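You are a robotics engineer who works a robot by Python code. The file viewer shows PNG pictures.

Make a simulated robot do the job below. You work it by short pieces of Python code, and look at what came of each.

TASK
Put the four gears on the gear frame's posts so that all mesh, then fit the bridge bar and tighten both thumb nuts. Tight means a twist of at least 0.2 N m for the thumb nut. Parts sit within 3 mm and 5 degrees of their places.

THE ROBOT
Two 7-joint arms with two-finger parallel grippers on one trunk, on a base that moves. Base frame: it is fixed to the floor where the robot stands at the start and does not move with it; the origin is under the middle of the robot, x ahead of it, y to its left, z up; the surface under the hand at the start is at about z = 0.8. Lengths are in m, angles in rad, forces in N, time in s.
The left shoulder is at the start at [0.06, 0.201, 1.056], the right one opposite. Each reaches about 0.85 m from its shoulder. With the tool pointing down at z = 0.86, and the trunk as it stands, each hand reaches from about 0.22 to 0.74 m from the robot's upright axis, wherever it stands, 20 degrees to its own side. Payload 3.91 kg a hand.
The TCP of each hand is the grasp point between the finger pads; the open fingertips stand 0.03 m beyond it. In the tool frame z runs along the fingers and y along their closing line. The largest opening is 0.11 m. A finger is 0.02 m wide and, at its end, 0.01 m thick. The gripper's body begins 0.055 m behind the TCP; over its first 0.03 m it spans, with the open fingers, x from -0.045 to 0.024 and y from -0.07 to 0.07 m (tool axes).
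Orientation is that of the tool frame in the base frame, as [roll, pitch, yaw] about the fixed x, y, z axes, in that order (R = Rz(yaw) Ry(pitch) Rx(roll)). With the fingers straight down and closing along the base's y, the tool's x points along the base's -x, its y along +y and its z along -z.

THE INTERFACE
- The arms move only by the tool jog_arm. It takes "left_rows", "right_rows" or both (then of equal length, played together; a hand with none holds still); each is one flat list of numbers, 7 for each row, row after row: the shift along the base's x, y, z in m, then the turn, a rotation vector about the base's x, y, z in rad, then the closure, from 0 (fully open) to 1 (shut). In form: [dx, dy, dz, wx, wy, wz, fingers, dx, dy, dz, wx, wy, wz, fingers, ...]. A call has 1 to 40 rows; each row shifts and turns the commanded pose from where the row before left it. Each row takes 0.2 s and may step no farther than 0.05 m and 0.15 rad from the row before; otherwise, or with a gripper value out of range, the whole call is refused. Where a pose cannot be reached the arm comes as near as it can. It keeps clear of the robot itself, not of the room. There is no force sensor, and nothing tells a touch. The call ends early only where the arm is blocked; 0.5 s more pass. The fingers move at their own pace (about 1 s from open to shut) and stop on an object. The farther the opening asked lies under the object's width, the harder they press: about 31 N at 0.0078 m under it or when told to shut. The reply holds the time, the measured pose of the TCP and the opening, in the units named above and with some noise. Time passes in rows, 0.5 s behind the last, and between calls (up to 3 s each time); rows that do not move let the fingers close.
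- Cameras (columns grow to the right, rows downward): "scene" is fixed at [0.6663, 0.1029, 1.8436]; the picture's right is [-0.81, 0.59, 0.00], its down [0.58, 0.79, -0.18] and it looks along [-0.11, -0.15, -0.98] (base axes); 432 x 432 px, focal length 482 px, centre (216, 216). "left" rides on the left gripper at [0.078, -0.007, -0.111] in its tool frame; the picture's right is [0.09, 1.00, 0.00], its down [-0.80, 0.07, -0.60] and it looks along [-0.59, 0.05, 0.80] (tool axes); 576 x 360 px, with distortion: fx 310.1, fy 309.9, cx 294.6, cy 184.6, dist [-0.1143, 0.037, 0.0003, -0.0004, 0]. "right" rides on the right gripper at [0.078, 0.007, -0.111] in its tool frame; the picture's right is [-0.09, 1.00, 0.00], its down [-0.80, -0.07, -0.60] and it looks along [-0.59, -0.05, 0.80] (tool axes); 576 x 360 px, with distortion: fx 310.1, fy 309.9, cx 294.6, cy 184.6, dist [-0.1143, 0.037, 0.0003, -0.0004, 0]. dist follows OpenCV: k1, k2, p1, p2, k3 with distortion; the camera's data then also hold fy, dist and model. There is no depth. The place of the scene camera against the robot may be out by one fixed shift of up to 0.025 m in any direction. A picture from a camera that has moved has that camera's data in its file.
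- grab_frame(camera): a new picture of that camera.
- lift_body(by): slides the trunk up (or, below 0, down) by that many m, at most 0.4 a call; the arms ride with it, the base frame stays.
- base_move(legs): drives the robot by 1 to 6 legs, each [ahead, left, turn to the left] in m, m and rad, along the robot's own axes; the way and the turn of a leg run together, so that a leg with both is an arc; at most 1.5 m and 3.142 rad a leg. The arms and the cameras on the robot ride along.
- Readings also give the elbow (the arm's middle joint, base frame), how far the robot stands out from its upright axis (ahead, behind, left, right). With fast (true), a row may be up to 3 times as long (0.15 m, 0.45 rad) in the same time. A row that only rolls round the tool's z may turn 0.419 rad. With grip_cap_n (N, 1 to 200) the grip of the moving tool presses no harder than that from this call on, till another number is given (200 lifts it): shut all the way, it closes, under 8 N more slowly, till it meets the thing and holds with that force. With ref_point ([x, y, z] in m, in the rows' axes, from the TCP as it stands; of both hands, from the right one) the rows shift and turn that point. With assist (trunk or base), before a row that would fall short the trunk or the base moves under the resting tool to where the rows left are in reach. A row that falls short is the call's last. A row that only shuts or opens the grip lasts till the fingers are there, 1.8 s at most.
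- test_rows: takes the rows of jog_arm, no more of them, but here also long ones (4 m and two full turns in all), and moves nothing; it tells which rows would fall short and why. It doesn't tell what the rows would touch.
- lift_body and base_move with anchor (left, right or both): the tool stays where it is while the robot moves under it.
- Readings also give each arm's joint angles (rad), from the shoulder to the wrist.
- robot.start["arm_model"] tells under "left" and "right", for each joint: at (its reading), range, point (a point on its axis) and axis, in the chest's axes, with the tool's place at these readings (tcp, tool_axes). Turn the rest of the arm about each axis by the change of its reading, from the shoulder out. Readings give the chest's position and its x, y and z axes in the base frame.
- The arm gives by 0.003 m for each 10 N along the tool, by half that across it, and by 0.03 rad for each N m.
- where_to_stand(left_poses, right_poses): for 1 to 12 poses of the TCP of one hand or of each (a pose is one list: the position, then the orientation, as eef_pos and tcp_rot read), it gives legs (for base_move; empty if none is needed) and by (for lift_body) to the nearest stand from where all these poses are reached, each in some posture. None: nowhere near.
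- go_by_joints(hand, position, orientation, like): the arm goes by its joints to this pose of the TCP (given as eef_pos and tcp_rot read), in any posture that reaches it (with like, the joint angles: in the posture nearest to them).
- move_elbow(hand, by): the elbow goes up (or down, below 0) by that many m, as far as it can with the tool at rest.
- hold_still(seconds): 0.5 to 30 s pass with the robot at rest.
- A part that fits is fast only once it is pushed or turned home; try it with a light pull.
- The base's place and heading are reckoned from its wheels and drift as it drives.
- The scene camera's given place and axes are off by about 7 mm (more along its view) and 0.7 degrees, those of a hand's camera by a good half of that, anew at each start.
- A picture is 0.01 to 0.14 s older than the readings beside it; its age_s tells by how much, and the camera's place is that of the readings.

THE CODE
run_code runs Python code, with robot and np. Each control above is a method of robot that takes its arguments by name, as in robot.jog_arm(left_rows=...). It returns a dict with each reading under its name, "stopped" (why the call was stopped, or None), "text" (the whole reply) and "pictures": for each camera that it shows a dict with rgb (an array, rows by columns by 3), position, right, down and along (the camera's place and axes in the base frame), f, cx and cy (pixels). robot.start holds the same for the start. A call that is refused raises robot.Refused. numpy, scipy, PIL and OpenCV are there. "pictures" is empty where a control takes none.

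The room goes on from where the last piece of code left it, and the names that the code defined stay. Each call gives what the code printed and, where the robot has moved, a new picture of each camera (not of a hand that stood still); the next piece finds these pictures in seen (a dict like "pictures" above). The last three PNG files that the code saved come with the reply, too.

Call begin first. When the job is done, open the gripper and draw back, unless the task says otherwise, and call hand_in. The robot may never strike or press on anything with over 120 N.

Request:
begin()

```text
The code runs in /workdir/runs/start0.
time_s: 0.0
left_eef_pos: [0.4164, 0.1598, 1.1616]
left_tcp_rot: [3.141, -0.001, 3.141]
left_gripper_width: 0.1101
left_joint angles: [-0.447, 0.225, -0.068, 1.51, -0.309, 1.541, 0.41]
left_elbow: [0.1286, 0.2879, 1.3768]
right_eef_pos: [0.4086, -0.181, 1.1509]
right_tcp_rot: [3.141, -0.002, 3.14]
right_gripper_width: 0.1099
right_joint angles: [-0.152, 0.182, 0.222, 1.576, -0.365, 1.524, 0.417]
right_elbow: [0.12, -0.3049, 1.3741]
trunk travel left (down, up): [-0.5, 0.09]
robot x, y, heading: [0.0007, 0.0, -0.002]
stands out: [0.465, 0.287, 0.356, 0.38]
chest position: [0.0015, 0.0003, 1.0559]
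chest axes: [[1.0, 0.0, -0.0015], [0.0, 1.0, 0.0001], [0.0015, -0.0001, 1.0]]
at 0 s; pictures: scene, right, left
```

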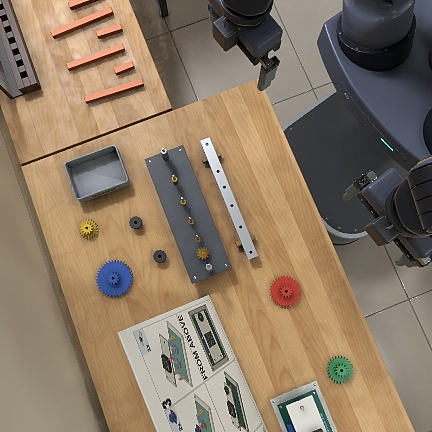

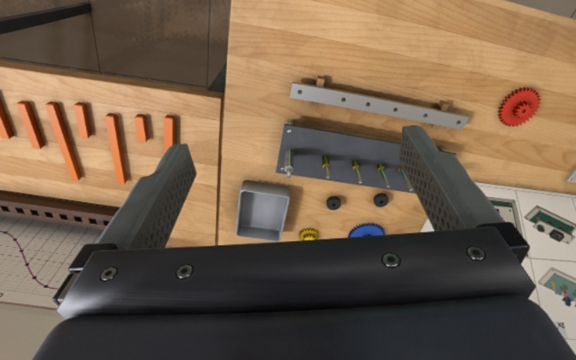

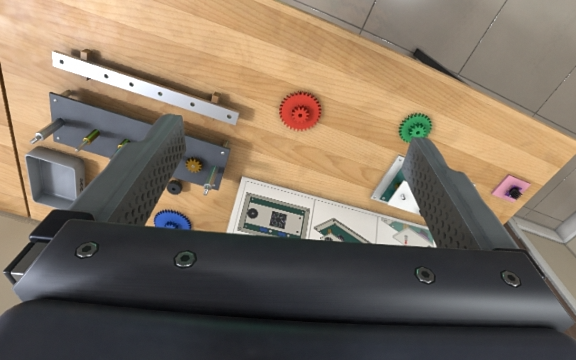

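```python
import cv2, json
from PIL import Image
s=robot.start
print(s.keys())
for k,v in s['pictures'].items():
    print(k,{a:(b if a!='rgb' else b.shape) for a,b in v.items()})
print(json.dumps(s['arm_model'],default=lambda o:np.round(o,4).tolist()))
def save(img,name,scale=1,crop=None):
    if crop is not None:
        x0,y0,x1,y1=crop; img=img[y0:y1,x0:x1]
    if scale!=1: img=cv2.resize(img,None,fx=scale,fy=scale,interpolation=cv2.INTER_CUBIC)
    Image.fromarray(np.ascontiguousarray(img)).save(name)
save(s['pictures']['scene']['rgb'],'a.png',4,(50,120,320,330))
save(s['pictures']['left']['rgb'],'b.png',3,(0,20,460,250))
save(s['pictures']['right']['rgb'],'c.png',3,(210,50,576,260))
```

```text
dict_keys(['stopped', 'text', 'time_s', 'left_eef_pos', 'left_tcp_rot', 'left_gripper_width', 'left_joint angles', 'left_elbow', 'right_eef_pos', 'right_tcp_rot', 'right_gripper_width', 'right_joint angles', 'right_elbow', 'trunk travel left (down, up)', 'robot x, y, heading', 'stands out', 'chest position', 'chest axes', 'pictures', 'arm_model'])
scene {'position': array([0.6663, 0.1029, 1.8436]), 'right': array([-0.8065,  0.5913,  0.    ]), 'down': array([ 0.5815,  0.7931, -0.1811]), 'along': array([-0.1071, -0.1461, -0.9835]), 'f': 481.6, 'cx': 216.0, 'cy': 216.0, 'age_s': 0.11, 'rgb': (432, 432, 3)}
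right {'position': array([ 0.3294, -0.1744,  1.2617]), 'right': array([ 8.800e-02,  9.961e-01, -2.000e-04]), 'down': array([ 0.8011, -0.0706,  0.5944]), 'along': array([ 0.592 , -0.0525, -0.8042]), 'f': 310.1, 'cx': 294.6, 'cy': 184.6, 'fy': 309.9, 'dist': array([-0.1143,  0.037 ,  0.0003, -0.0004,  0.    ]), 'model': 'radial', 'age_s': 0.127, 'rgb': (360, 576, 3)}
left {'position': array([0.338 , 0.1521, 1.2738]), 'right': array([-0.089 ,  0.996 ,  0.0016]), 'down': array([0.8008, 0.0706, 0.5947]), 'along': array([ 0.5922,  0.0542, -0.8039]), 'f': 310.1, 'cx': 294.6, 'cy': 184.6, 'fy': 309.9, 'dist': array([-0.1143,  0.037 ,  0.0003, -0.0004,  0.    ]), 'model': 'radial', 'age_s': 0.117, 'rgb': (360, 576, 3)}
{"left": {"at": [-0.44628, 0.22585, -0.06772, 1.50971, -0.30945, 1.54147, 0.40928], "range": [[-2.25147, 2.25147], [-1.46608, 2.05949], [-2.56563, 2.56563], [0.03491, 2.6529], [-2.86234, 2.86234], [-2.00713, 2.00713], [-3.00197, 3.00197]], "point": [[0.0587, 0.1463, -0.1509], [0.0585, 0.2015, 0.0003], [0.0788, 0.2262, 0.0965], [0.1263, 0.2838, 0.321], [0.2178, 0.244, 0.3183], [0.4124, 0.1596, 0.3125], [0.4125, 0.1596, 0.2425]], "axis": [[-0.0014, 0.343, 0.9394], [0.4321, 0.8473, -0.3087], [-0.2006, -0.2435, -0.9489], [0.3716, 0.8773, -0.3037], [-0.917, 0.3979, 0.0274], [0.3981, 0.9174, 0.0008], [-0.002, 0.0, 1.0]], "slides": [false, false, false, false, false, false, false], "tcp": [0.4128, 0.1596, 0.1075], "tool_axes": [[-1.0, 0.0001, -0.002], [0.0001, 1.0, 0.0], [0.002, 0.0, -1.0]]}, "right": {"at": [-0.15272, 0.18117, 0.22148, 1.57656, -0.36495, 1.5242, 0.41626], "range": [[-2.25147, 2.25147], [-1.46608, 2.05949], [-2.56563, 2.56563], [0.03491, 2.6529], [-2.86234, 2.86234], [-2.00713, 2.00713], [-3.00197, 3.00197]], "point": [[0.0587, -0.1462, -0.1509], [0.0585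, -0.2013, 0.0003], [0.0764, -0.2329, 0.095], [0.1182, -0.3066, 0.3159], [0.2094, -0.2664, 0.3115], [0.4034, -0.1809, 0.302], [0.4035, -0.1808, 0.232]], "axis": [[0.0014, 0.3428, -0.9394], [-0.1526, 0.9285, 0.3386], [0.1767, -0.3115, 0.9337], [-0.3624, 0.8614, 0.3559], [0.9141, 0.403, -0.0447], [-0.4035, 0.915, -0.0006], [0.002, 0.0002, -1.0]], "slides": [false, false, false, false, false, false, false], "tcp": [0.4038, -0.1808, 0.097], "tool_axes": [[-1.0, 0.001, -0.002], [0.001, 1.0, 0.0002], [0.002, 0.0002, -1.0]]}}
at 0 s; pictures: a.png, b.png, c.png
```

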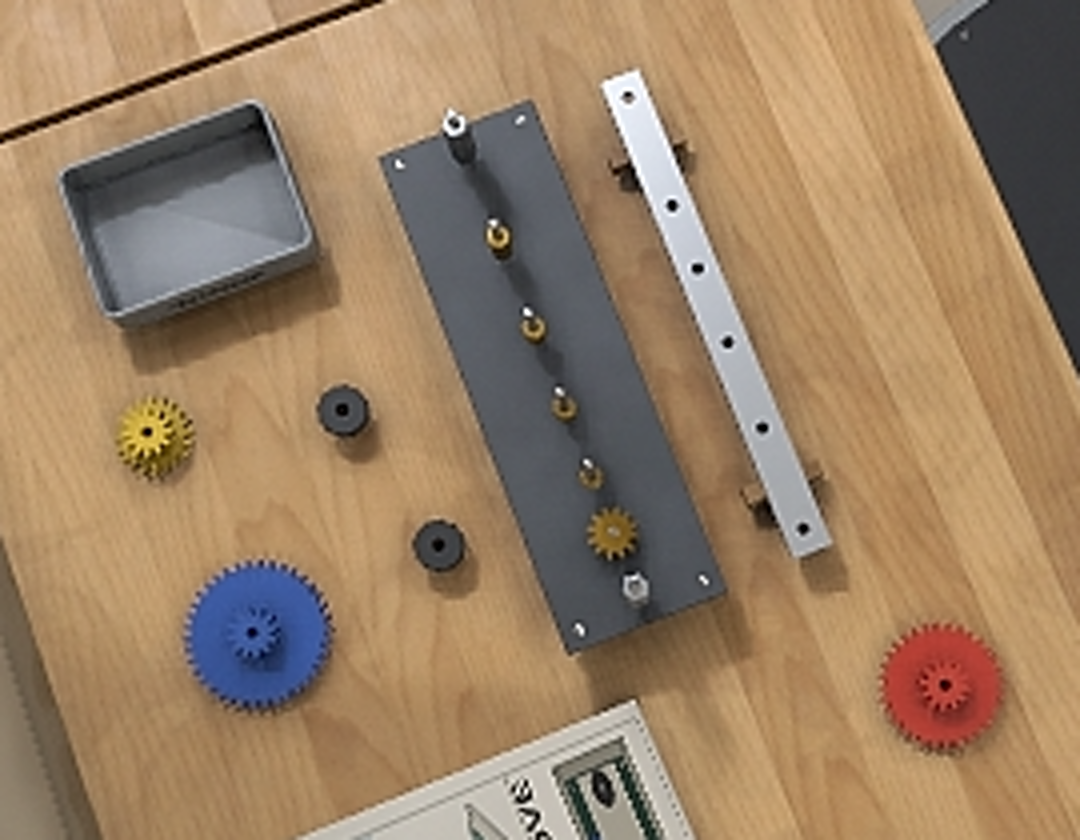

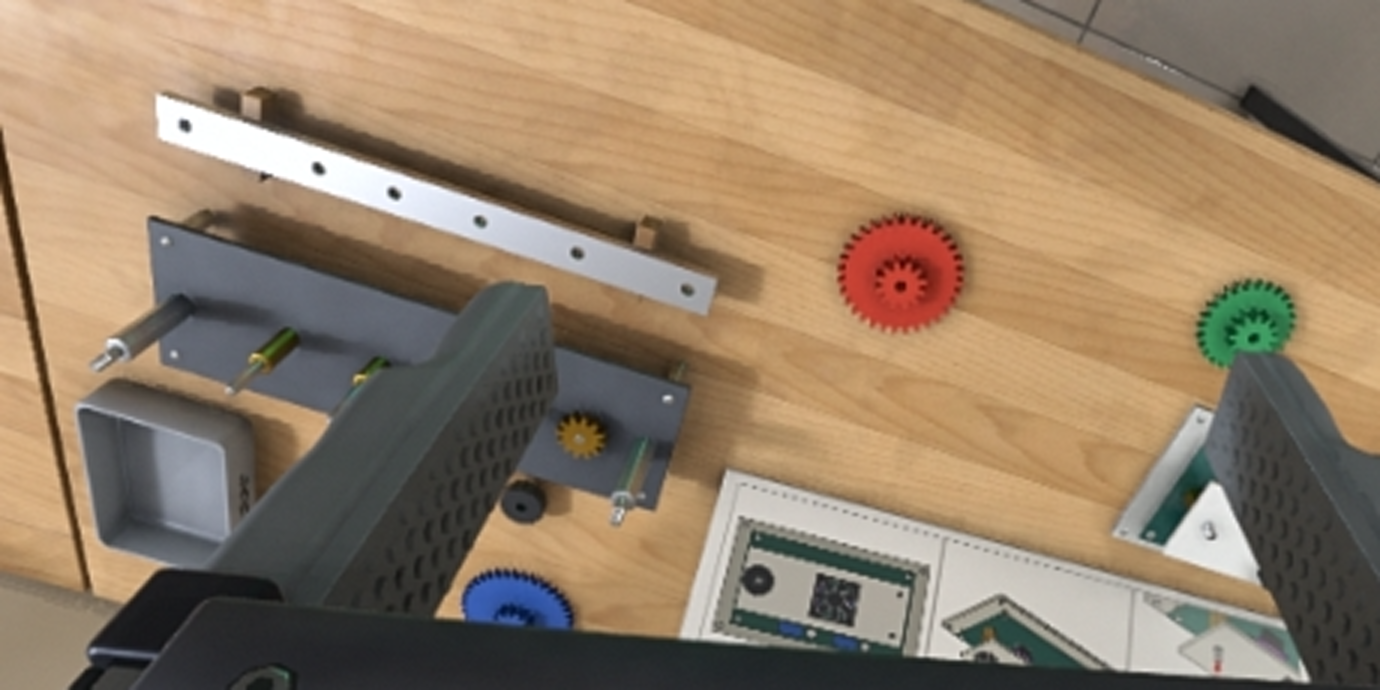

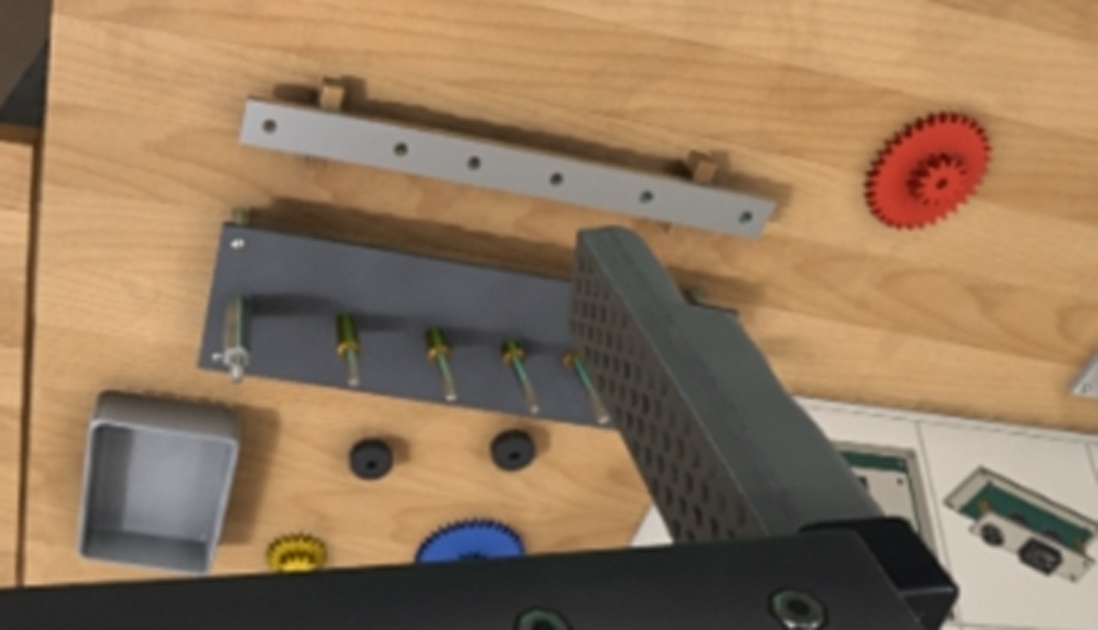

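```python
from scipy.spatial.transform import Rotation as Rot
from scipy.optimize import least_squares
np.set_printoptions(precision=4,suppress=True,linewidth=160)
def camR(c): return np.stack([c['right'],c['down'],c['along']],1)
def Kof(c): return np.array([[c['f'],0,c['cx']],[0,c.get('fy',c['f']),c['cy']],[0,0,1.]])
def Dof(c): return np.array(c.get('dist',np.zeros(5)),float)
def ray(c,uv):
    p=cv2.undistortPointsIter(np.array(uv,float).reshape(-1,1,2),Kof(c),Dof(c),None,None,(3,50,1e-9)).reshape(-1,2)
    d=np.c_[p,np.ones(len(p))]@camR(c).T
    d/=np.linalg.norm(d,axis=1)[:,None]
    return d[0] if np.ndim(uv)==1 else d
def proj(c,P):
    P=np.array(P,float); q=(P.reshape(-1,3)-c['position'])@camR(c)
    x=q[:,0]/q[:,2]; y=q[:,1]/q[:,2]; k1,k2,p1,p2,k3=Dof(c); r2=x*x+y*y
    f=1+k1*r2+k2*r2*r2+k3*r2**3
    xd=x*f+2*p1*x*y+p2*(r2+2*x*x); yd=y*f+p1*(r2+2*y*y)+2*p2*x*y
    uv=np.c_[c['f']*xd+c['cx'],c.get('fy',c['f'])*yd+c['cy']]
    return uv[0] if P.ndim==1 else uv
def onz(c,uv,z):
    d=ray(c,uv); t=(z-c['position'][2])/d[...,2]
    return c['position']+d*t[...,None] if d.ndim>1 else c['position']+d*t
def tri(obs):
    A=np.zeros((3,3));b=np.zeros(3)
    for c,uv in obs:
        d=ray(c,uv);M=np.eye(3)-np.outer(d,d);A+=M;b+=M@c['position']
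    P=np.linalg.solve(A,b)
    return P,[np.round(proj(c,P)-uv,1) for c,uv in obs]
S0=s['pictures']['scene'];L0=s['pictures']['left'];R0=s['pictures']['right']
def sc(x,y): return np.array([50+(x+.5)/4-.5,120+(y+.5)/4-.5])
def lc(x,y): return np.array([0+(x+.5)/3-.5,20+(y+.5)/3-.5])
def rc(x,y): return np.array([210+(x+.5)/3-.5,50+(y+.5)/3-.5])
pts={'h0':((628,96),(185,125),(269,126)),'h1':((672,205),(318,168),(401,149)),'h2':((697,268),(394,193),(474,163)),'h3':((727,342),(480,221),(556,179)),'h4':((762,428),(577,253),(646,197)),'h5':((803,528),(687,289),(745,217)),
'red':((945,685),(901,286),(941,183)),'nutL':((438,545),(522,507),(513,452)),'scr0':((520,120),(165,240),(237,244)),'studR':((451,113),(97,365),(237,377))}
for k,(a,b,c) in pts.items():
    print(k,tri([(L0,lc(*b)),(R0,rc(*c))]),tri([(S0,sc(*a)),(L0,lc(*b)),(R0,rc(*c))])[0])
for k,a,z in [('yellow',(147,432),.82),('blue',(252,633),.82),('nutR',(342,409),.82),('pinion',(613,532),.83),('studL',(635,587),.89),('p1',(588,465),.89),('p2',(560,392),.89),('p3',(528,312),.89),('p4',(494,223),.89)]:
    print(k,onz(S0,sc(*a),z))
print('green',onz(S0,np.array([340.,370]),.82))
```

```text
h0 (array([ 0.4799, -0.181 ,  0.8239]), [array([0.1, 3.6]), array([-0.1, -3.7])]) [ 0.4783 -0.184   0.8272]
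h1 (array([ 0.4975, -0.1176,  0.8237]), [array([-0.1,  3.1]), array([ 0. , -3.2])]) [ 0.4954 -0.1202  0.828 ]
h2 (array([ 0.5084, -0.0811,  0.8224]), [array([-0.1,  2.8]), array([ 0.1, -2.9])]) [ 0.5056 -0.0838  0.8281]
h3 (array([ 0.5206, -0.0388,  0.8217]), [array([-0.2,  2.6]), array([ 0.1, -2.6])]) [ 0.5171 -0.0416  0.8284]
h4 (array([0.5348, 0.0098, 0.8206]), [array([-0.2,  2.3]), array([ 0.1, -2.3])]) [0.5302 0.0066 0.8287]
h5 (array([0.551 , 0.0665, 0.819 ]), [array([-0.2,  1.9]), array([ 0.1, -2. ])]) [0.545  0.0621 0.8291]
red (array([0.5435, 0.1796, 0.8091]), [array([-0.2,  1.4]), array([ 0.1, -1.5])]) [0.5349 0.1712 0.8244]
nutL (array([ 0.7094, -0.0452,  0.8125]), [array([-0.1,  0.7]), array([-0. , -0.8])]) [ 0.7047 -0.0471  0.8177]
scr0 (array([ 0.5347, -0.2016,  0.8382]), [array([-0.1,  3.1]), array([-0.1, -3.2])]) [ 0.5347 -0.2052  0.8385]
studR (array([ 0.5691, -0.2039,  0.907 ]), [array([-0.3,  2.7]), array([-0. , -2.8])]) [ 0.5696 -0.2077  0.9068]
yellow [ 0.7948 -0.1936  0.82  ]
blue [ 0.8094 -0.0711  0.82  ]
nutR [ 0.7031 -0.1419  0.82  ]
pinion [ 0.6247 -0.0007  0.83  ]
studL [0.6344 0.0339 0.89  ]
p1 [ 0.6176 -0.0291  0.89  ]
p2 [ 0.6072 -0.0675  0.89  ]
p3 [ 0.5963 -0.1105  0.89  ]
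p4 [ 0.5832 -0.1587  0.89  ]
green [0.5397 0.3582 0.82  ]
at 0 s; pictures: none, as the robot has not moved
```

```python
import time
for uv in [(258,80),(415,431),(22,165),(172,110),(0,120),(110,431)]:
    print(uv,onz(S0,np.array(uv,float),0.8))
save(S0['rgb'],'a.png',3)
r=robot.grab_frame(camera='right'); print(r['text']); print(r.keys())
P=[]
for i in range(6):
    r=robot.grab_frame(camera='right'); c=r['pictures']['right']
    print(r.get('time_s'),r.get('right_eef_pos'),r.get('right_tcp_rot'),c['position'],c['along'],c['right'])
print(robot.where_to_stand(right_poses=[[0.80,-0.194,0.84,np.pi,0,np.pi],[0.81,-0.07,0.84,np.pi,0,np.pi],[0.81,-0.07,0.95,np.pi,0,np.pi],[0.51,-0.06,0.85,np.pi,0,np.pi]])['text'])
```

```text
(258, 80) [ 0.2839 -0.2536  0.8   ]
(415, 431) [0.4891 0.5464 0.8   ]
(22, 165) [ 0.8353 -0.4039  0.8   ]
(172, 110) [ 0.4878 -0.3115  0.8   ]
(0, 120) [ 0.8191 -0.5243  0.8   ]
(110, 431) [0.9899 0.1792 0.8   ]
taken
dict_keys(['stopped', 'text', 'taken', 'pictures'])
None None None [ 0.3294 -0.1744  1.2617] [ 0.592  -0.0525 -0.8042] [ 0.088   0.9961 -0.0002]
None None None [ 0.3294 -0.1744  1.2617] [ 0.592  -0.0525 -0.8042] [ 0.088   0.9961 -0.0002]
None None None [ 0.3294 -0.1744  1.2617] [ 0.592  -0.0525 -0.8042] [ 0.088   0.9961 -0.0002]
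None None None [ 0.3294 -0.1744  1.2617] [ 0.592  -0.0525 -0.8042] [ 0.088   0.9961 -0.0002]
None None None [ 0.3294 -0.1744  1.2617] [ 0.592  -0.0525 -0.8042] [ 0.088   0.9961 -0.0002]
None None None [ 0.3294 -0.1744  1.2617] [ 0.592  -0.0525 -0.8042] [ 0.088   0.9961 -0.0002]
legs: [[0.375, 0.15, 0.0]]
by: -0.2
at 0 s; pictures: scene, a.png
```

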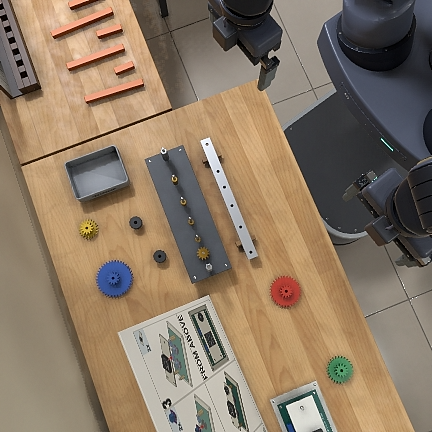

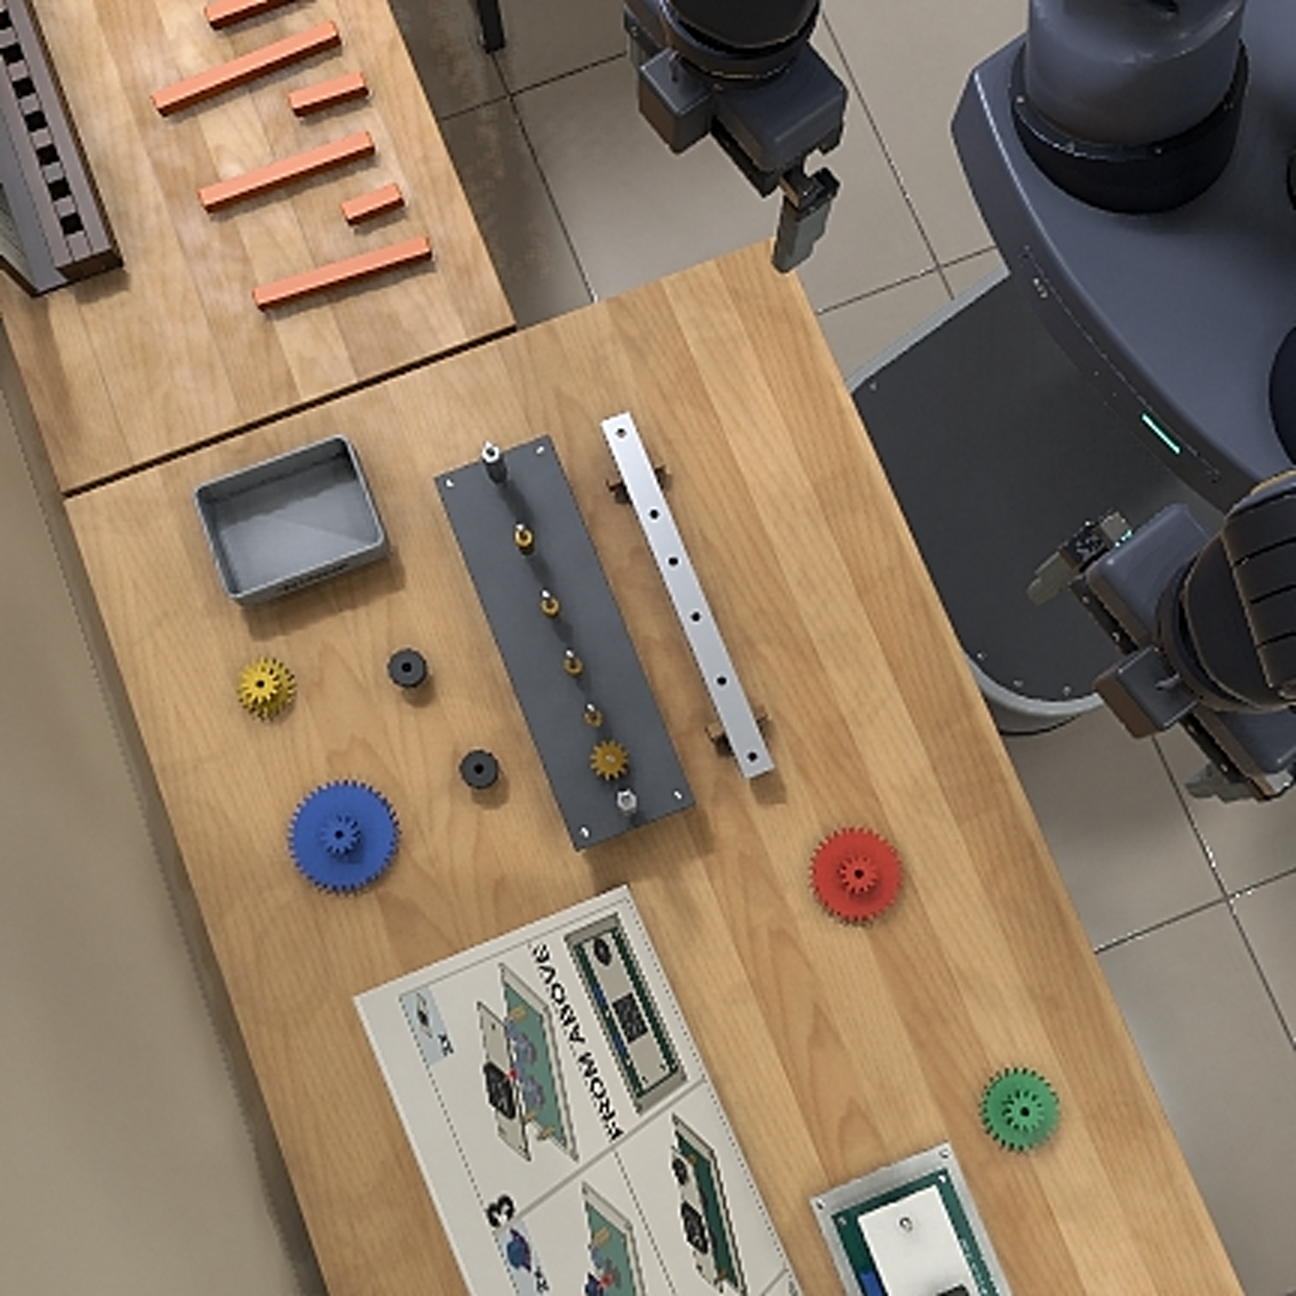

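```python
for uv in [(953,120),(1010,265),(1100,400),(1200,495),(1130,130)]:
    print(uv,[onz(S0,np.array(uv,float)/3,z)[:2] for z in (0.75,0.82,0.9)])
for uv in [(850,380),(1005,270),(970,670),(1020,730),(1100,710)]:
    print(uv,[onz(S0,np.array(uv,float)/3,z)[:2] for z in (0.15,0.25,0.35)])
for poses in ([[0.80,-0.194,0.83,np.pi,0,np.pi-.25]],[[0.81,-0.07,0.83,np.pi,0,np.pi-.25]],[[0.54,0.36,0.83,np.pi,0,np.pi-.25]],[[0.80,-0.194,0.83,np.pi,0,np.pi-.25],[0.81,-0.07,0.83,np.pi,0,np.pi-.25],[0.81,-0.07,0.9,np.pi,0,np.pi-.25]]):
    print(robot.where_to_stand(right_poses=poses)['text'])
for x in (0.25,0.28,0.3,0.32,0.34):
    print(x,robot.test_rows(right_rows=[0,0,-0.25,0,0,0,0, x,-0.03,0,0,0,0,0, 0,0,-0.07,0,0,0,0])['text'])
```

```text
(953, 120) [array([ 0.0823, -0.268 ]), array([ 0.1197, -0.2443]), array([ 0.1624, -0.2171])]
(1010, 265) [array([ 0.1247, -0.1405]), array([ 0.1593, -0.1249]), array([ 0.199 , -0.1071])]
(1100, 400) [array([ 0.139 , -0.0088]), array([ 0.1728, -0.0016]), array([0.2113, 0.0066])]
(1200, 495) [array([0.1256, 0.0982]), array([0.1602, 0.0985]), array([0.1997, 0.0988])]
(1130, 130) [array([-0.0297, -0.1747]), array([ 0.0148, -0.1569]), array([ 0.0657, -0.1366])]
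(850, 380) [array([ 0.082 , -0.2725]), array([ 0.1165, -0.2503]), array([ 0.151 , -0.2282])]
(1005, 270) [array([-0.1632, -0.2725]), array([-0.1143, -0.2503]), array([-0.0653, -0.2282])]
(970, 670) [array([0.1889, 0.0991]), array([0.2171, 0.0993]), array([0.2453, 0.0995])]
(1020, 730) [array([0.1861, 0.1901]), array([0.2145, 0.1849]), array([0.2428, 0.1798])]
(1100, 710) [array([0.0949, 0.2275]), array([0.1286, 0.2201]), array([0.1624, 0.2128])]
legs: [[0.3, 0.15, 0.0]]
by: -0.2
legs: [[0.3, 0.15, 0.0]]
by: -0.2
legs: [[0.15, 0.225, 0.0]]
by: 0.0
legs: [[0.3, 0.15, 0.0]]
by: -0.2
0.25 every row is in reach
0.28 every row is in reach
0.3 every row is in reach
0.32 right hand would fall short: row 2, 3 (row 2: joint 4 at its end (1 is at the shoulder); short by 0.018 m and 0.0 rad; no clear posture reaches the last pose from here; it does with the base 0.1 m ahead and 0.0 to the left; it does with the tool turned by [0.367, -0.367, 0.0] rad about the base axes; with assist the robot looks for a place from which the rows are in reach)
0.34 right hand would fall short: row 2, 3 (row 2: joint 4 at its end (1 is at the shoulder); short by 0.038 m and 0.0 rad; no clear posture reaches the last pose from here; it does with the base 0.1 m ahead and 0.0 to the left; it does with the tool turned by [0.0, -0.524, 0.0] rad about the base axes; with assist the robot looks for a place from which the rows are in reach)
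at 0 s; pictures: scene
```

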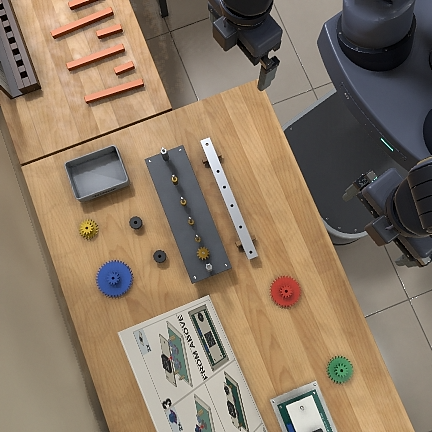

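```python
r=robot.base_move(legs=[[0.03,0.2,0],[0,0,-0.25],[0.10,0.038,0]])
print(r['text'])
```

```text
time_s: 3.6
left_eef_pos: [0.5794, 0.2683, 1.1609]
left_tcp_rot: [-3.141, -0.003, 2.894]
left_gripper_width: 0.1101
left_joint angles: [-0.445, 0.227, -0.068, 1.51, -0.309, 1.541, 0.408]
left_elbow: [0.3285, 0.4571, 1.3788]
right_eef_pos: [0.4879, -0.0605, 1.1496]
right_tcp_rot: [-3.14, -0.004, 2.897]
right_gripper_width: 0.1099
right_joint angles: [-0.154, 0.183, 0.222, 1.574, -0.365, 1.525, 0.415]
right_elbow: [0.1788, -0.1116, 1.3719]
trunk travel left (down, up): [-0.5, 0.09]
robot x, y, heading: [0.1355, 0.2157, -0.248]
stands out: [0.467, 0.287, 0.355, 0.38]
chest position: [0.1384, 0.214, 1.0562]
chest axes: [[0.9695, -0.2452, -0.002], [0.2452, 0.9695, 0.0], [0.0019, -0.0005, 1.0]]
at 4 s; pictures: scene, right, left
```

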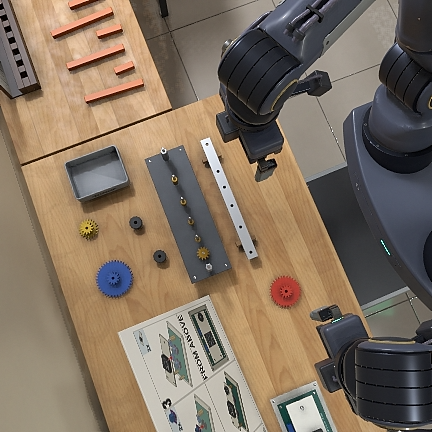

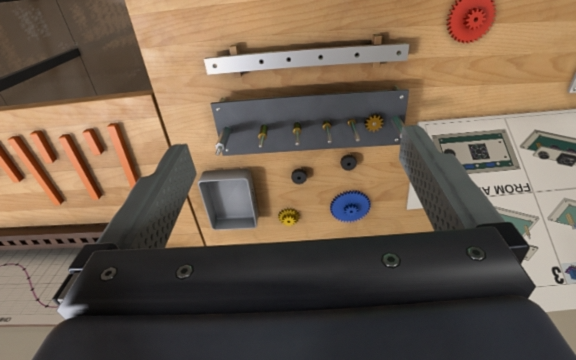

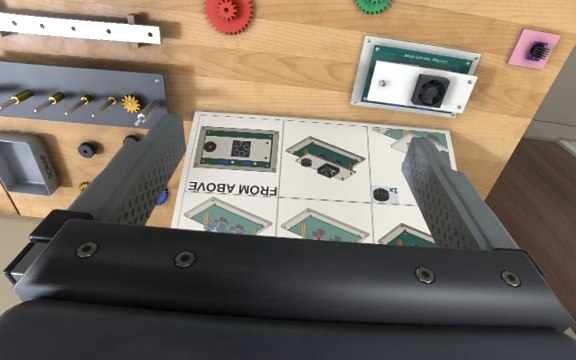

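```python
S=seen['scene']
n=np.array([0.9687,-0.2484,0]); t=np.array([0.2484,0.9687,0])
for uv in [(344,128),(358,190),(381,247),(412,290)]:
    print(uv,[round(onz(S,np.array(uv,float),z)@n,3) for z in (0.78,0.83,0.9)])
print('edge',onz(S,np.array([258,80.]),.8)@n,onz(S,np.array([415,431.]),.8)@n)
r=robot.base_move(legs=[[0.045,0.0,0]])
print(r['text'])
```

```text
(344, 128) [np.float64(0.193), np.float64(0.213), np.float64(0.242)]
(358, 190) [np.float64(0.226), np.float64(0.244), np.float64(0.27)]
(381, 247) [np.float64(0.233), np.float64(0.251), np.float64(0.277)]
(412, 290) [np.float64(0.211), np.float64(0.23), np.float64(0.257)]
edge 0.33800060263297116 0.33804384057047576
time_s: 5.1
left_eef_pos: [0.6222, 0.255, 1.1618]
left_tcp_rot: [-3.141, -0.002, 2.894]
left_gripper_width: 0.1101
left_joint angles: [-0.445, 0.227, -0.068, 1.51, -0.309, 1.541, 0.408]
left_elbow: [0.373, 0.4456, 1.377]
right_eef_pos: [0.5296, -0.0716, 1.1514]
right_tcp_rot: [-3.141, -0.001, 2.893]
right_gripper_width: 0.1099
right_joint angles: [-0.154, 0.183, 0.222, 1.576, -0.365, 1.525, 0.417]
right_elbow: [0.2206, -0.124, 1.3718]
trunk travel left (down, up): [-0.5, 0.09]
robot x, y, heading: [0.181, 0.2062, -0.25]
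stands out: [0.466, 0.287, 0.355, 0.38]
chest position: [0.1798, 0.2036, 1.0545]
chest axes: [[0.9694, -0.2454, -0.0013], [0.2454, 0.9694, 0.0001], [0.0012, -0.0004, 1.0]]
at 5 s; pictures: scene, right, left
```

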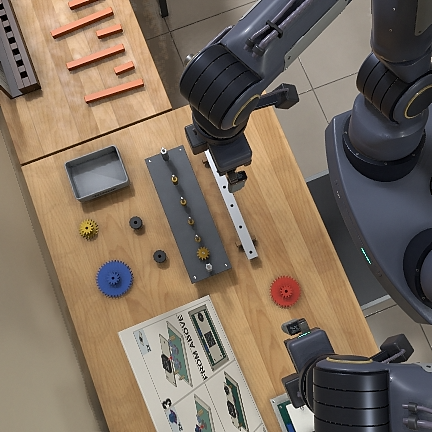

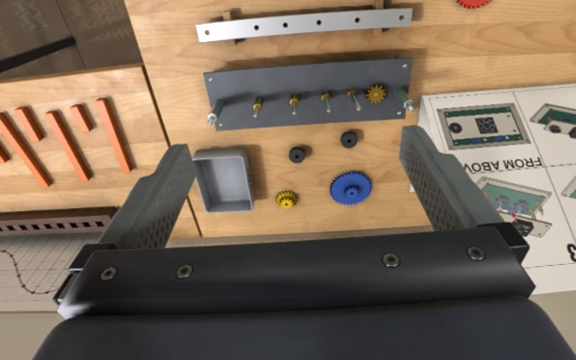

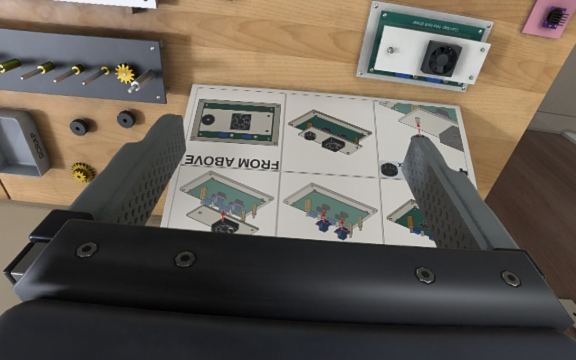

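```python
def pose(r,h): return np.array(r[h+'_eef_pos']),Rot.from_euler('xyz',r[h+'_tcp_rot']).as_matrix()
X=[]
for i in range(10):
    r=robot.hold_still(seconds=0.5)
    c=robot.grab_frame(camera='right')['pictures']['right']
    p,R=pose(r,'right')
    X.append(np.r_[p,Rot.from_matrix(R@Rot.from_euler('xyz',[np.pi,0,np.pi-.25]).as_matrix().T).as_rotvec(),r['left_eef_pos'],r['chest position']])
    print(r['time_s'],X[-1][:6],R.T@(c['position']-p),R.T@c['along'],r['right_joint angles'],r['robot x, y, heading'])
X=np.array(X);print(X.mean(0));print(X.std(0)*1000)
print(type(r['right_eef_pos']),r['right_eef_pos'],r['right_tcp_rot'])
```

```text
5.6 [ 0.5298 -0.0716  1.1512 -0.0003  0.0011  0.0014] [ 0.0777  0.0085 -0.1105] [-0.591  -0.0512  0.8051] [-0.154, 0.183, 0.222, 1.574, -0.365, 1.525, 0.417] [0.181, 0.2062, -0.25]
6.1 [ 0.5298 -0.0716  1.1512 -0.0003  0.0011  0.0014] [ 0.0777  0.0085 -0.1105] [-0.591  -0.0512  0.8051] [-0.154, 0.183, 0.222, 1.576, -0.365, 1.525, 0.417] [0.1809, 0.2062, -0.25]
6.6 [ 0.5298 -0.0716  1.1513 -0.0003  0.0011  0.0014] [ 0.0777  0.0085 -0.1104] [-0.591  -0.0511  0.8051] [-0.154, 0.183, 0.222, 1.576, -0.365, 1.525, 0.417] [0.1809, 0.2062, -0.25]
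7.2 [ 0.5298 -0.0716  1.1513 -0.0003  0.0011  0.0014] [ 0.0777  0.0085 -0.1104] [-0.591  -0.0511  0.805 ] [-0.154, 0.183, 0.222, 1.576, -0.365, 1.525, 0.417] [0.1809, 0.2062, -0.25]
7.7 [ 0.5298 -0.0716  1.1513 -0.0003  0.0011  0.0014] [ 0.0777  0.0085 -0.1104] [-0.5911 -0.0512  0.805 ] [-0.154, 0.183, 0.222, 1.576, -0.365, 1.525, 0.417] [0.1809, 0.2062, -0.25]
8.2 [ 0.5298 -0.0716  1.1513 -0.0003  0.0011  0.0014] [ 0.0777  0.0085 -0.1104] [-0.5911 -0.0512  0.805 ] [-0.154, 0.183, 0.222, 1.576, -0.365, 1.525, 0.417] [0.1809, 0.2062, -0.25]
8.7 [ 0.5298 -0.0716  1.1513 -0.0003  0.0011  0.0014] [ 0.0777  0.0085 -0.1104] [-0.5911 -0.0512  0.805 ] [-0.154, 0.183, 0.222, 1.576, -0.365, 1.525, 0.417] [0.1809, 0.2062, -0.25]
9.2 [ 0.5298 -0.0716  1.1512 -0.0003  0.0011  0.0014] [ 0.0777  0.0085 -0.1105] [-0.591  -0.0512  0.8051] [-0.154, 0.183, 0.222, 1.576, -0.365, 1.525, 0.417] [0.1809, 0.2062, -0.25]
9.7 [ 0.5298 -0.0716  1.1513 -0.0003  0.0011  0.0014] [ 0.0777  0.0085 -0.1104] [-0.5911 -0.0512  0.805 ] [-0.154, 0.183, 0.222, 1.576, -0.365, 1.525, 0.417] [0.1809, 0.2062, -0.25]
10.2 [ 0.5298 -0.0716  1.1513 -0.0003  0.0011  0.0014] [ 0.0777  0.0085 -0.1104] [-0.591  -0.0511  0.8051] [-0.154, 0.183, 0.222, 1.576, -0.365, 1.525, 0.417] [0.1809, 0.2062, -0.25]
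[ 0.5298 -0.0716  1.1513 -0.0003  0.0011  0.0014  0.6224  0.2549  1.1617  0.1799  0.2036  1.0545]
[0.     0.     0.0458 0.     0.     0.     0.03   0.     0.     0.     0.     0.    ]
<class 'list'> [0.5298, -0.0716, 1.1513] [-3.141, -0.001, 2.893]
at 10 s; pictures: scene
```

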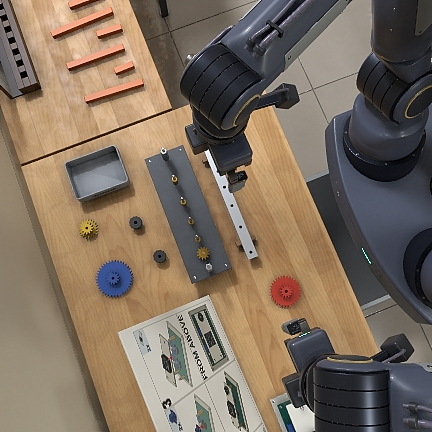

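```python
import pickle
YAW0=-0.25
D0=np.diag([-1.,1,-1])
def Rz(a): return Rot.from_rotvec([0,0,a]).as_matrix()
def Ry(a): return Rot.from_rotvec([0,a,0]).as_matrix()
def Rx(a): return Rot.from_rotvec([a,0,0]).as_matrix()
def ori(yaw=0,tilt=0,roll=0): return Rz(YAW0+yaw)@Ry(tilt)@Rx(roll)@D0   # tilt>0: fingers point back toward the camera side
last=r
cmd={h:list(pose(r,h)) for h in('left','right')}
grip={'left':0.,'right':0.}
LOG=[]
def rows_to(p0,R0,p1,R1,g,vs=0.03,ws=0.12):
    dp=np.array(p1)-p0; w=Rot.from_matrix(R1@R0.T).as_rotvec()
    N=max(1,int(np.ceil(max(np.linalg.norm(dp)/vs,np.linalg.norm(w)/ws)-1e-9)))
    return [list(dp/N)+list(w/N)+[g] for i in range(N)]
def play(h,rows,**kw):
    global last
    for i in range(0,len(rows),40):
        ch=rows[i:i+40]
        r=robot.jog_arm(**{h+'_rows':[float(x) for row in ch for x in row]},**kw)
        last=r
        for row in ch:
            cmd[h][0]=cmd[h][0]+np.array(row[:3]); cmd[h][1]=Rot.from_rotvec(row[3:6]).as_matrix()@cmd[h][1]; grip[h]=row[6]
        if r['stopped']:
            print('STOPPED',r['stopped']); cmd[h]=list(pose(r,h)); break
    return r
def err(h,r=None):
    p,R=pose(r or last,h)
    return (p-cmd[h][0])*1000,Rot.from_matrix(R@cmd[h][1].T).as_rotvec()*1000
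def goto(h,p=None,R=None,g=None,vs=0.03,ws=0.12,settle=1,quiet=False,**kw):
    p=cmd[h][0] if p is None else np.array(p,float); R=cmd[h][1] if R is None else R; g=grip[h] if g is None else g
    rows=rows_to(cmd[h][0],cmd[h][1],p,R,g,vs,ws)+[[0]*6+[g]]*settle
    r=play(h,rows,**kw)
    if not quiet:
        e=err(h); print(h,'at',r[h+'_eef_pos'],'err mm',np.round(e[0],1),'mrad',np.round(e[1],1),'w',r[h+'_gripper_width'],'q',r[h+'_joint angles'])
    return r
def test(h,poses):
    p0,R0=cmd[h];rows=[]
    for p,R in poses:
        rows+=list(np.array(p)-p0)+list(Rot.from_matrix(R@R0.T).as_rotvec())+[grip[h]];p0=np.array(p);R0=R
    return robot.test_rows(**{h+'_rows':[float(x) for x in rows]})['text']
V={}
def snap(h,name,n=1):
    ims=[robot.grab_frame(camera=h)['pictures'][h] for i in range(n)]
    c=dict(ims[-1]); c['rgb']=np.round(np.mean([i['rgb'].astype(float) for i in ims],0)).astype(np.uint8)
    if h!='scene':
        c['tcp']=pose(last,h); c['cmd']=(cmd[h][0].copy(),cmd[h][1].copy()); c['q']=last[h+'_joint angles']; c['w']=last[h+'_gripper_width']; c['chest']=(last['chest position'],last['chest axes'])
    c['h']=h; V[name]=c; return c
CAMP={'right':np.array([0.078,0.007,-0.111]),'left':np.array([0.078,-0.007,-0.111])}
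CAMR={h:pose(s,h)[1].T@camR(s['pictures'][h]) for h in CAMP}
def look(h,target,dist,R,uv=(294,110)):
    d=np.array([(uv[0]-294.6)/310,(uv[1]-184.6)/310,1]);d/=np.linalg.norm(d)
    return np.array(target)-R@(CAMR[h]@d*dist+CAMP[h])
FC=np.array([0.60,-0.08,0.85])
R=ori(0,0);p=look('right',FC-0.03*n,0.27,R);print(p,test('right',[(p,R)]))
goto('right',p,R)
c=snap('right','v0',4); save(c['rgb'],'a.png',2.5)
```

```text
[ 0.5452 -0.0631  0.9874] every row is in reach
right at [0.5425, -0.0623, 0.9862] err mm [-2.7  0.8 -1.2] mrad [-0.3  1.1  1.4] w 0.1099 q [-0.094, 0.377, 0.145, 1.88, -0.464, 1.025, 0.506]
at 12 s; pictures: scene, right, a.png
```

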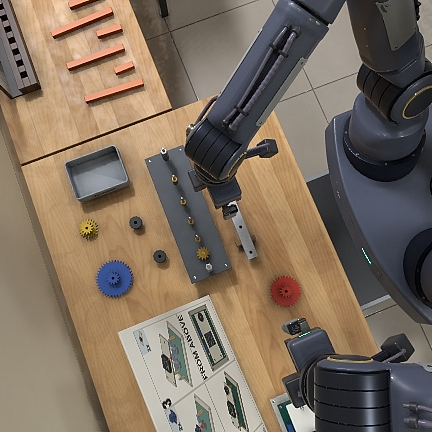

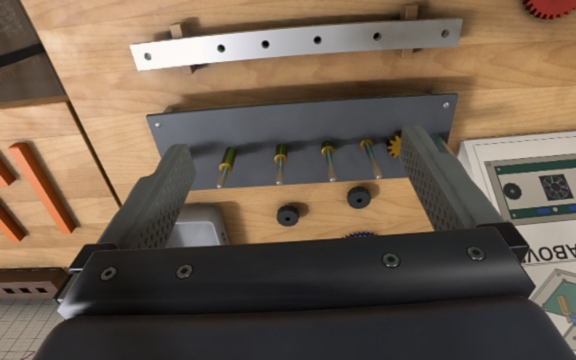

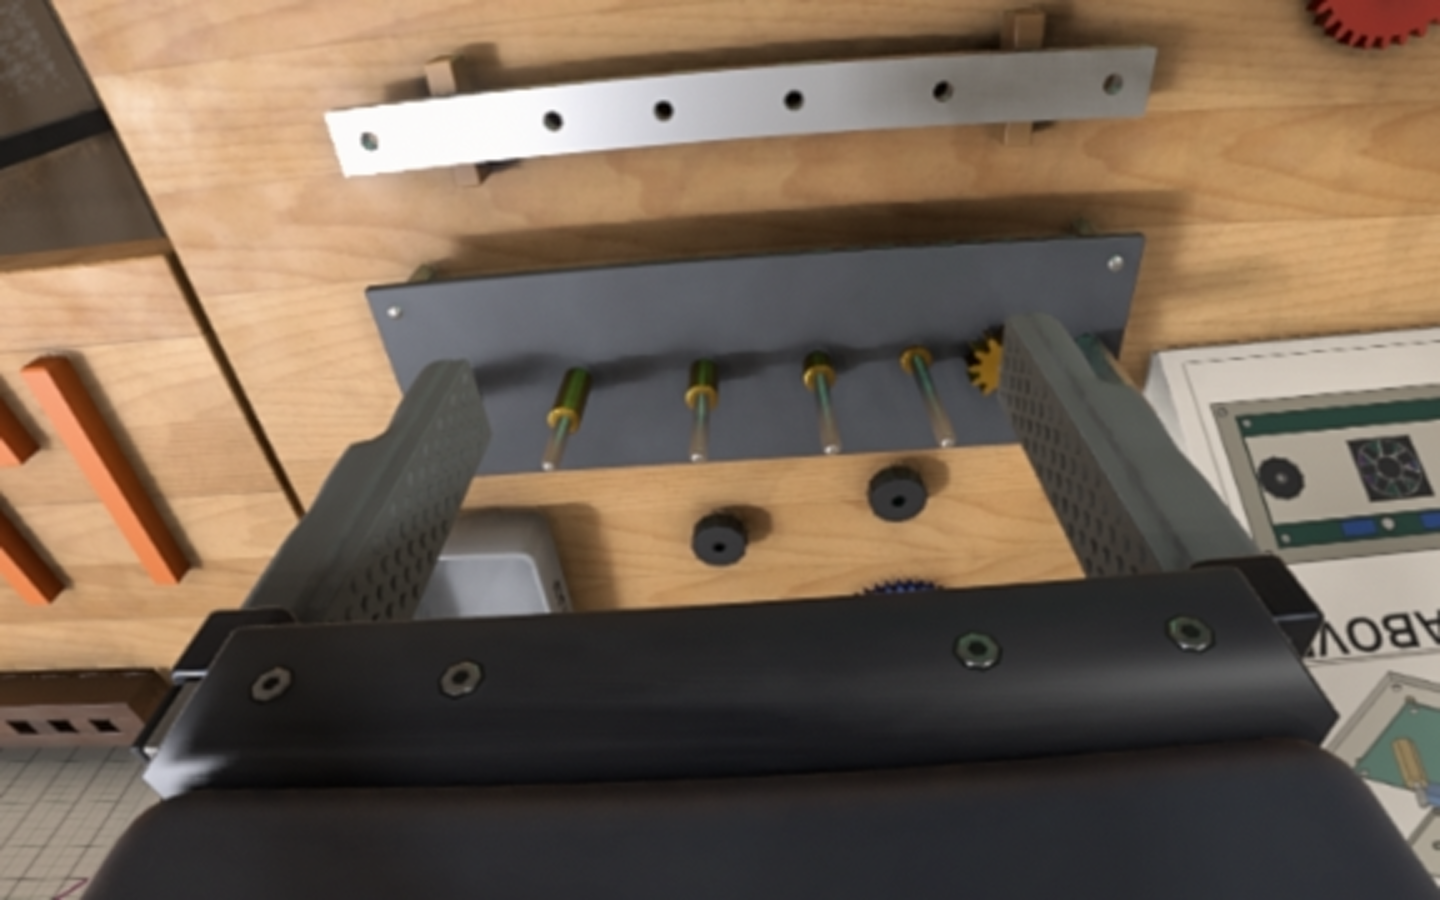

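```python
goto('left',[0.62,0.45,1.15])
views=[]
for yaw,tilt,roll,dist,off in [(0,0,0,0.33,0),(0,0.45,0,0.30,0),(0,0.2,0.3,0.30,0),(0,0.2,-0.3,0.30,0),(0,-0.3,0,0.32,0),(0.6,0,0,0.3,0),(1.2,0,0,0.3,0),(1.57,0.3,0,0.3,0),(0.8,0.4,0,0.3,0),(-0.6,0.4,0,0.3,0),(-0.6,0,0,0.3,0),(-1.2,0,0,0.3,0),(-1.57,0.3,0,0.3,0)]:
    R=ori(yaw,tilt,roll);p=look('right',FC-0.02*n,dist,R)
    views.append((p,R));print(yaw,tilt,roll,p,test('right',[(p,R)]))
```

```text
left at [0.6205, 0.4498, 1.1508] err mm [ 0.5 -0.2  0.8] mrad [0. 0. 0.] w 0.1101 q [-0.166, -0.012, -0.272, 1.604, -0.353, 1.515, -0.093]
0 0 0 [ 0.5328 -0.0577  1.0426] every row is in reach
0 0.45 0 [ 0.6172 -0.0803  1.0156] every row is in reach
0 0.2 0.3 [ 0.5631 -0.117   1.0134] every row is in reach
0 0.2 -0.3 [ 0.5867 -0.0224  1.0111] every row is in reach
0 -0.3 0 [ 0.486  -0.0461  1.0114] every row is in reach
0.6 0 0 [ 0.5427 -0.0847  1.015 ] every row is in reach
1.2 0 0 [ 0.5548 -0.1045  1.015 ] every row is in reach
1.57 0.3 0 [ 0.5797 -0.0629  1.0192] every row is in reach
0.8 0.4 0 [ 0.6028 -0.0569  1.0172] every row is in reach
-0.6 0.4 0 [ 0.6023 -0.0938  1.0172] every row is in reach
-0.6 0 0 [ 0.5578 -0.0432  1.015 ] every row is in reach
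-1.2 0 0 [ 0.5798 -0.0359  1.015 ] every row is in reach
-1.57 0.3 0 [ 0.5816 -0.0872  1.0192] every row is in reach
at 15 s; pictures: scene, left
```

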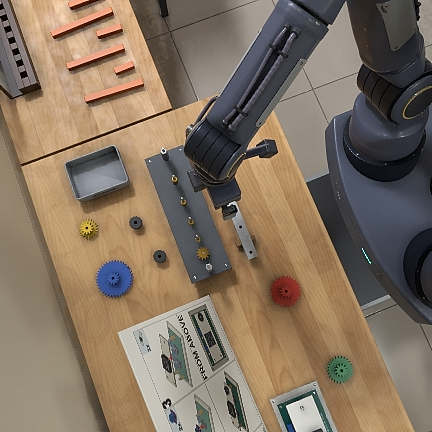

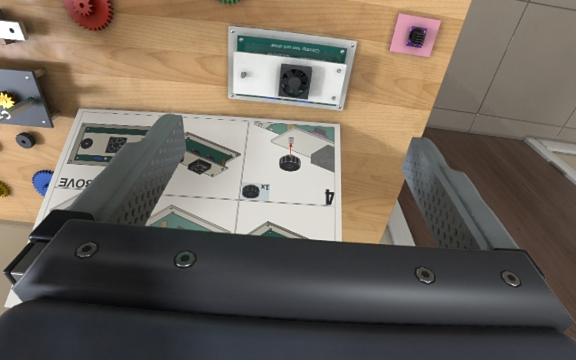

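```python
for i,(p,R) in enumerate(views):
    r=goto('right',p,R,settle=3)
    if r['stopped']: break
    c=snap('right','v%d'%(i+1),3)
    pp,RR=c['tcp'];print('   ',RR.T@(c['position']-pp),Rot.from_matrix(RR@CAMR['right']@camR(c).T).as_rotvec()*1000,c['chest'][0])
def montage(names,cols=3,sc=1,crop=(0,0,576,260)):
    x0,y0,x1,y1=crop
    ims=[cv2.resize((V[k]['rgb'] if isinstance(k,str) else k)[y0:y1,x0:x1],None,fx=sc,fy=sc,interpolation=cv2.INTER_CUBIC) for k in names]
    while len(ims)%cols: ims.append(ims[0]*0)
    return np.vstack([np.hstack(ims[i:i+cols]) for i in range(0,len(ims),cols)])
save(montage(['v%d'%i for i in range(14)]),'a.png')
```

```text
right at [0.5326, -0.0589, 1.0417] err mm [-0.2 -1.2 -0.9] mrad [-0.3  1.1  1.4] w 0.1099 q [-0.129, 0.272, 0.175, 1.827, -0.412, 1.187, 0.485]
    [ 0.0772  0.0087 -0.1119] [-1.6975 -3.4675  3.2299] [0.1798, 0.204, 1.0545]
right at [0.6159, -0.0814, 1.0162] err mm [-1.3 -1.1  0.6] mrad [ 2.5  0.4 -1.7] w 0.1099 q [-0.08, 0.778, 0.131, 1.175, -0.311, 1.712, 0.318]
    [ 0.0777  0.0083 -0.1098] [ 0.1866 -1.0891 -0.0563] [0.18, 0.2025, 1.0563]
right at [0.5608, -0.116, 1.0155] err mm [-2.3  1.   2.1] mrad [-4.2  1.1  0.3] w 0.1099 q [0.178, 0.454, 0.185, 1.573, -0.133, 1.312, 0.108]
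    [ 0.0766  0.0059 -0.1118] [-0.9197  0.5825  0.8816] [0.1796, 0.2023, 1.0563]
right at [0.5851, -0.0231, 1.0105] err mm [-1.6 -0.7 -0.6] mrad [-2.  -1.5 -1.3] w 0.1099 q [-0.332, 0.66, 0.113, 1.515, -0.552, 1.494, 0.641]
    [ 0.0792  0.0067 -0.1119] [-0.3151 -2.5459  3.442 ] [0.1798, 0.2027, 1.0563]
right at [0.4843, -0.0467, 1.0128] err mm [-1.7 -0.6  1.4] mrad [-3.6 -0.1  0.3] w 0.1099 q [-0.197, 0.049, 0.15, 2.244, -0.642, 0.773, 0.744]
    [ 0.0775  0.0081 -0.111 ] [-2.2805 -0.4189 -0.5768] [0.1795, 0.2041, 1.057]
right at [0.5426, -0.0841, 1.0148] err mm [-0.1  0.6 -0.2] mrad [0.6 0.2 1.6] w 0.1099 q [-0.054, 0.325, 0.157, 1.829, -0.442, 1.108, -0.173]
    [ 0.0787  0.0073 -0.1108] [ 2.3021 -0.666   1.3101] [0.1798, 0.204, 1.057]
right at [0.5534, -0.1037, 1.0157] err mm [-1.4  0.8  0.7] mrad [-4.5 -1.2  3.6] w 0.1099 q [0.047, 0.353, 0.234, 1.773, -0.476, 1.134, -0.798]
    [ 0.0774  0.0062 -0.1117] [ 0.6871 -3.1362  1.7706] [0.1798, 0.2039, 1.057]
right at [0.5795, -0.0621, 1.0211] err mm [-0.2  0.8  1.9] mrad [-1.6 -2.2  1.4] w 0.1099 q [-0.18, 0.522, 0.258, 1.677, -0.737, 1.349, -0.829]
    [ 0.0759  0.0061 -0.1093] [ 1.9201 -0.4668  2.1656] [0.18, 0.2041, 1.057]
right at [0.6012, -0.0562, 1.0184] err mm [-1.6  0.7  1.2] mrad [-1.1  2.8  3.4] w 0.1099 q [-0.251, 0.714, 0.112, 1.37, -0.538, 1.604, -0.262]
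    [ 0.0765  0.0069 -0.111 ] [-2.6181 -1.8028  0.8232] [0.1802, 0.2037, 1.0564]
right at [0.6011, -0.0934, 1.0162] err mm [-1.2  0.4 -1. ] mrad [2.8 4.4 0. ] w 0.1099 q [-0.12, 0.637, -0.11, 1.335, -0.037, 1.506, 0.688]
    [ 0.078   0.008  -0.1118] [ 0.1329 -1.0903  0.3959] [0.1802, 0.2034, 1.0564]
right at [0.5566, -0.0429, 1.015] err mm [-1.2  0.3 -0. ] mrad [ 3.2 -0.6 -0.6] w 0.1099 q [-0.408, 0.38, -0.155, 1.805, -0.316, 1.073, 1.03]
    [ 0.0787  0.0069 -0.1108] [-1.8208  0.9408  1.3341] [0.1798, 0.2036, 1.0564]
right at [0.5793, -0.0355, 1.0152] err mm [-0.5  0.4  0.2] mrad [ 2.6  3.9 -3.6] w 0.1099 q [-0.499, 0.454, -0.265, 1.717, -0.25, 1.091, 1.588]
    [ 0.078   0.0073 -0.1115] [-3.3811  0.5387  1.209 ] [0.1799, 0.2037, 1.0564]
right at [0.5808, -0.0863, 1.0203] err mm [-0.8  0.9  1.1] mrad [ 2.1  4.  -3.2] w 0.1099 q [-0.257, 0.393, -0.286, 1.686, 0.068, 1.079, 1.534]
    [ 0.0771  0.0065 -0.1114] [-0.3733  2.4805  0.0433] [0.1799, 0.2035, 1.0564]
at 38 s; pictures: scene, right, a.png
```

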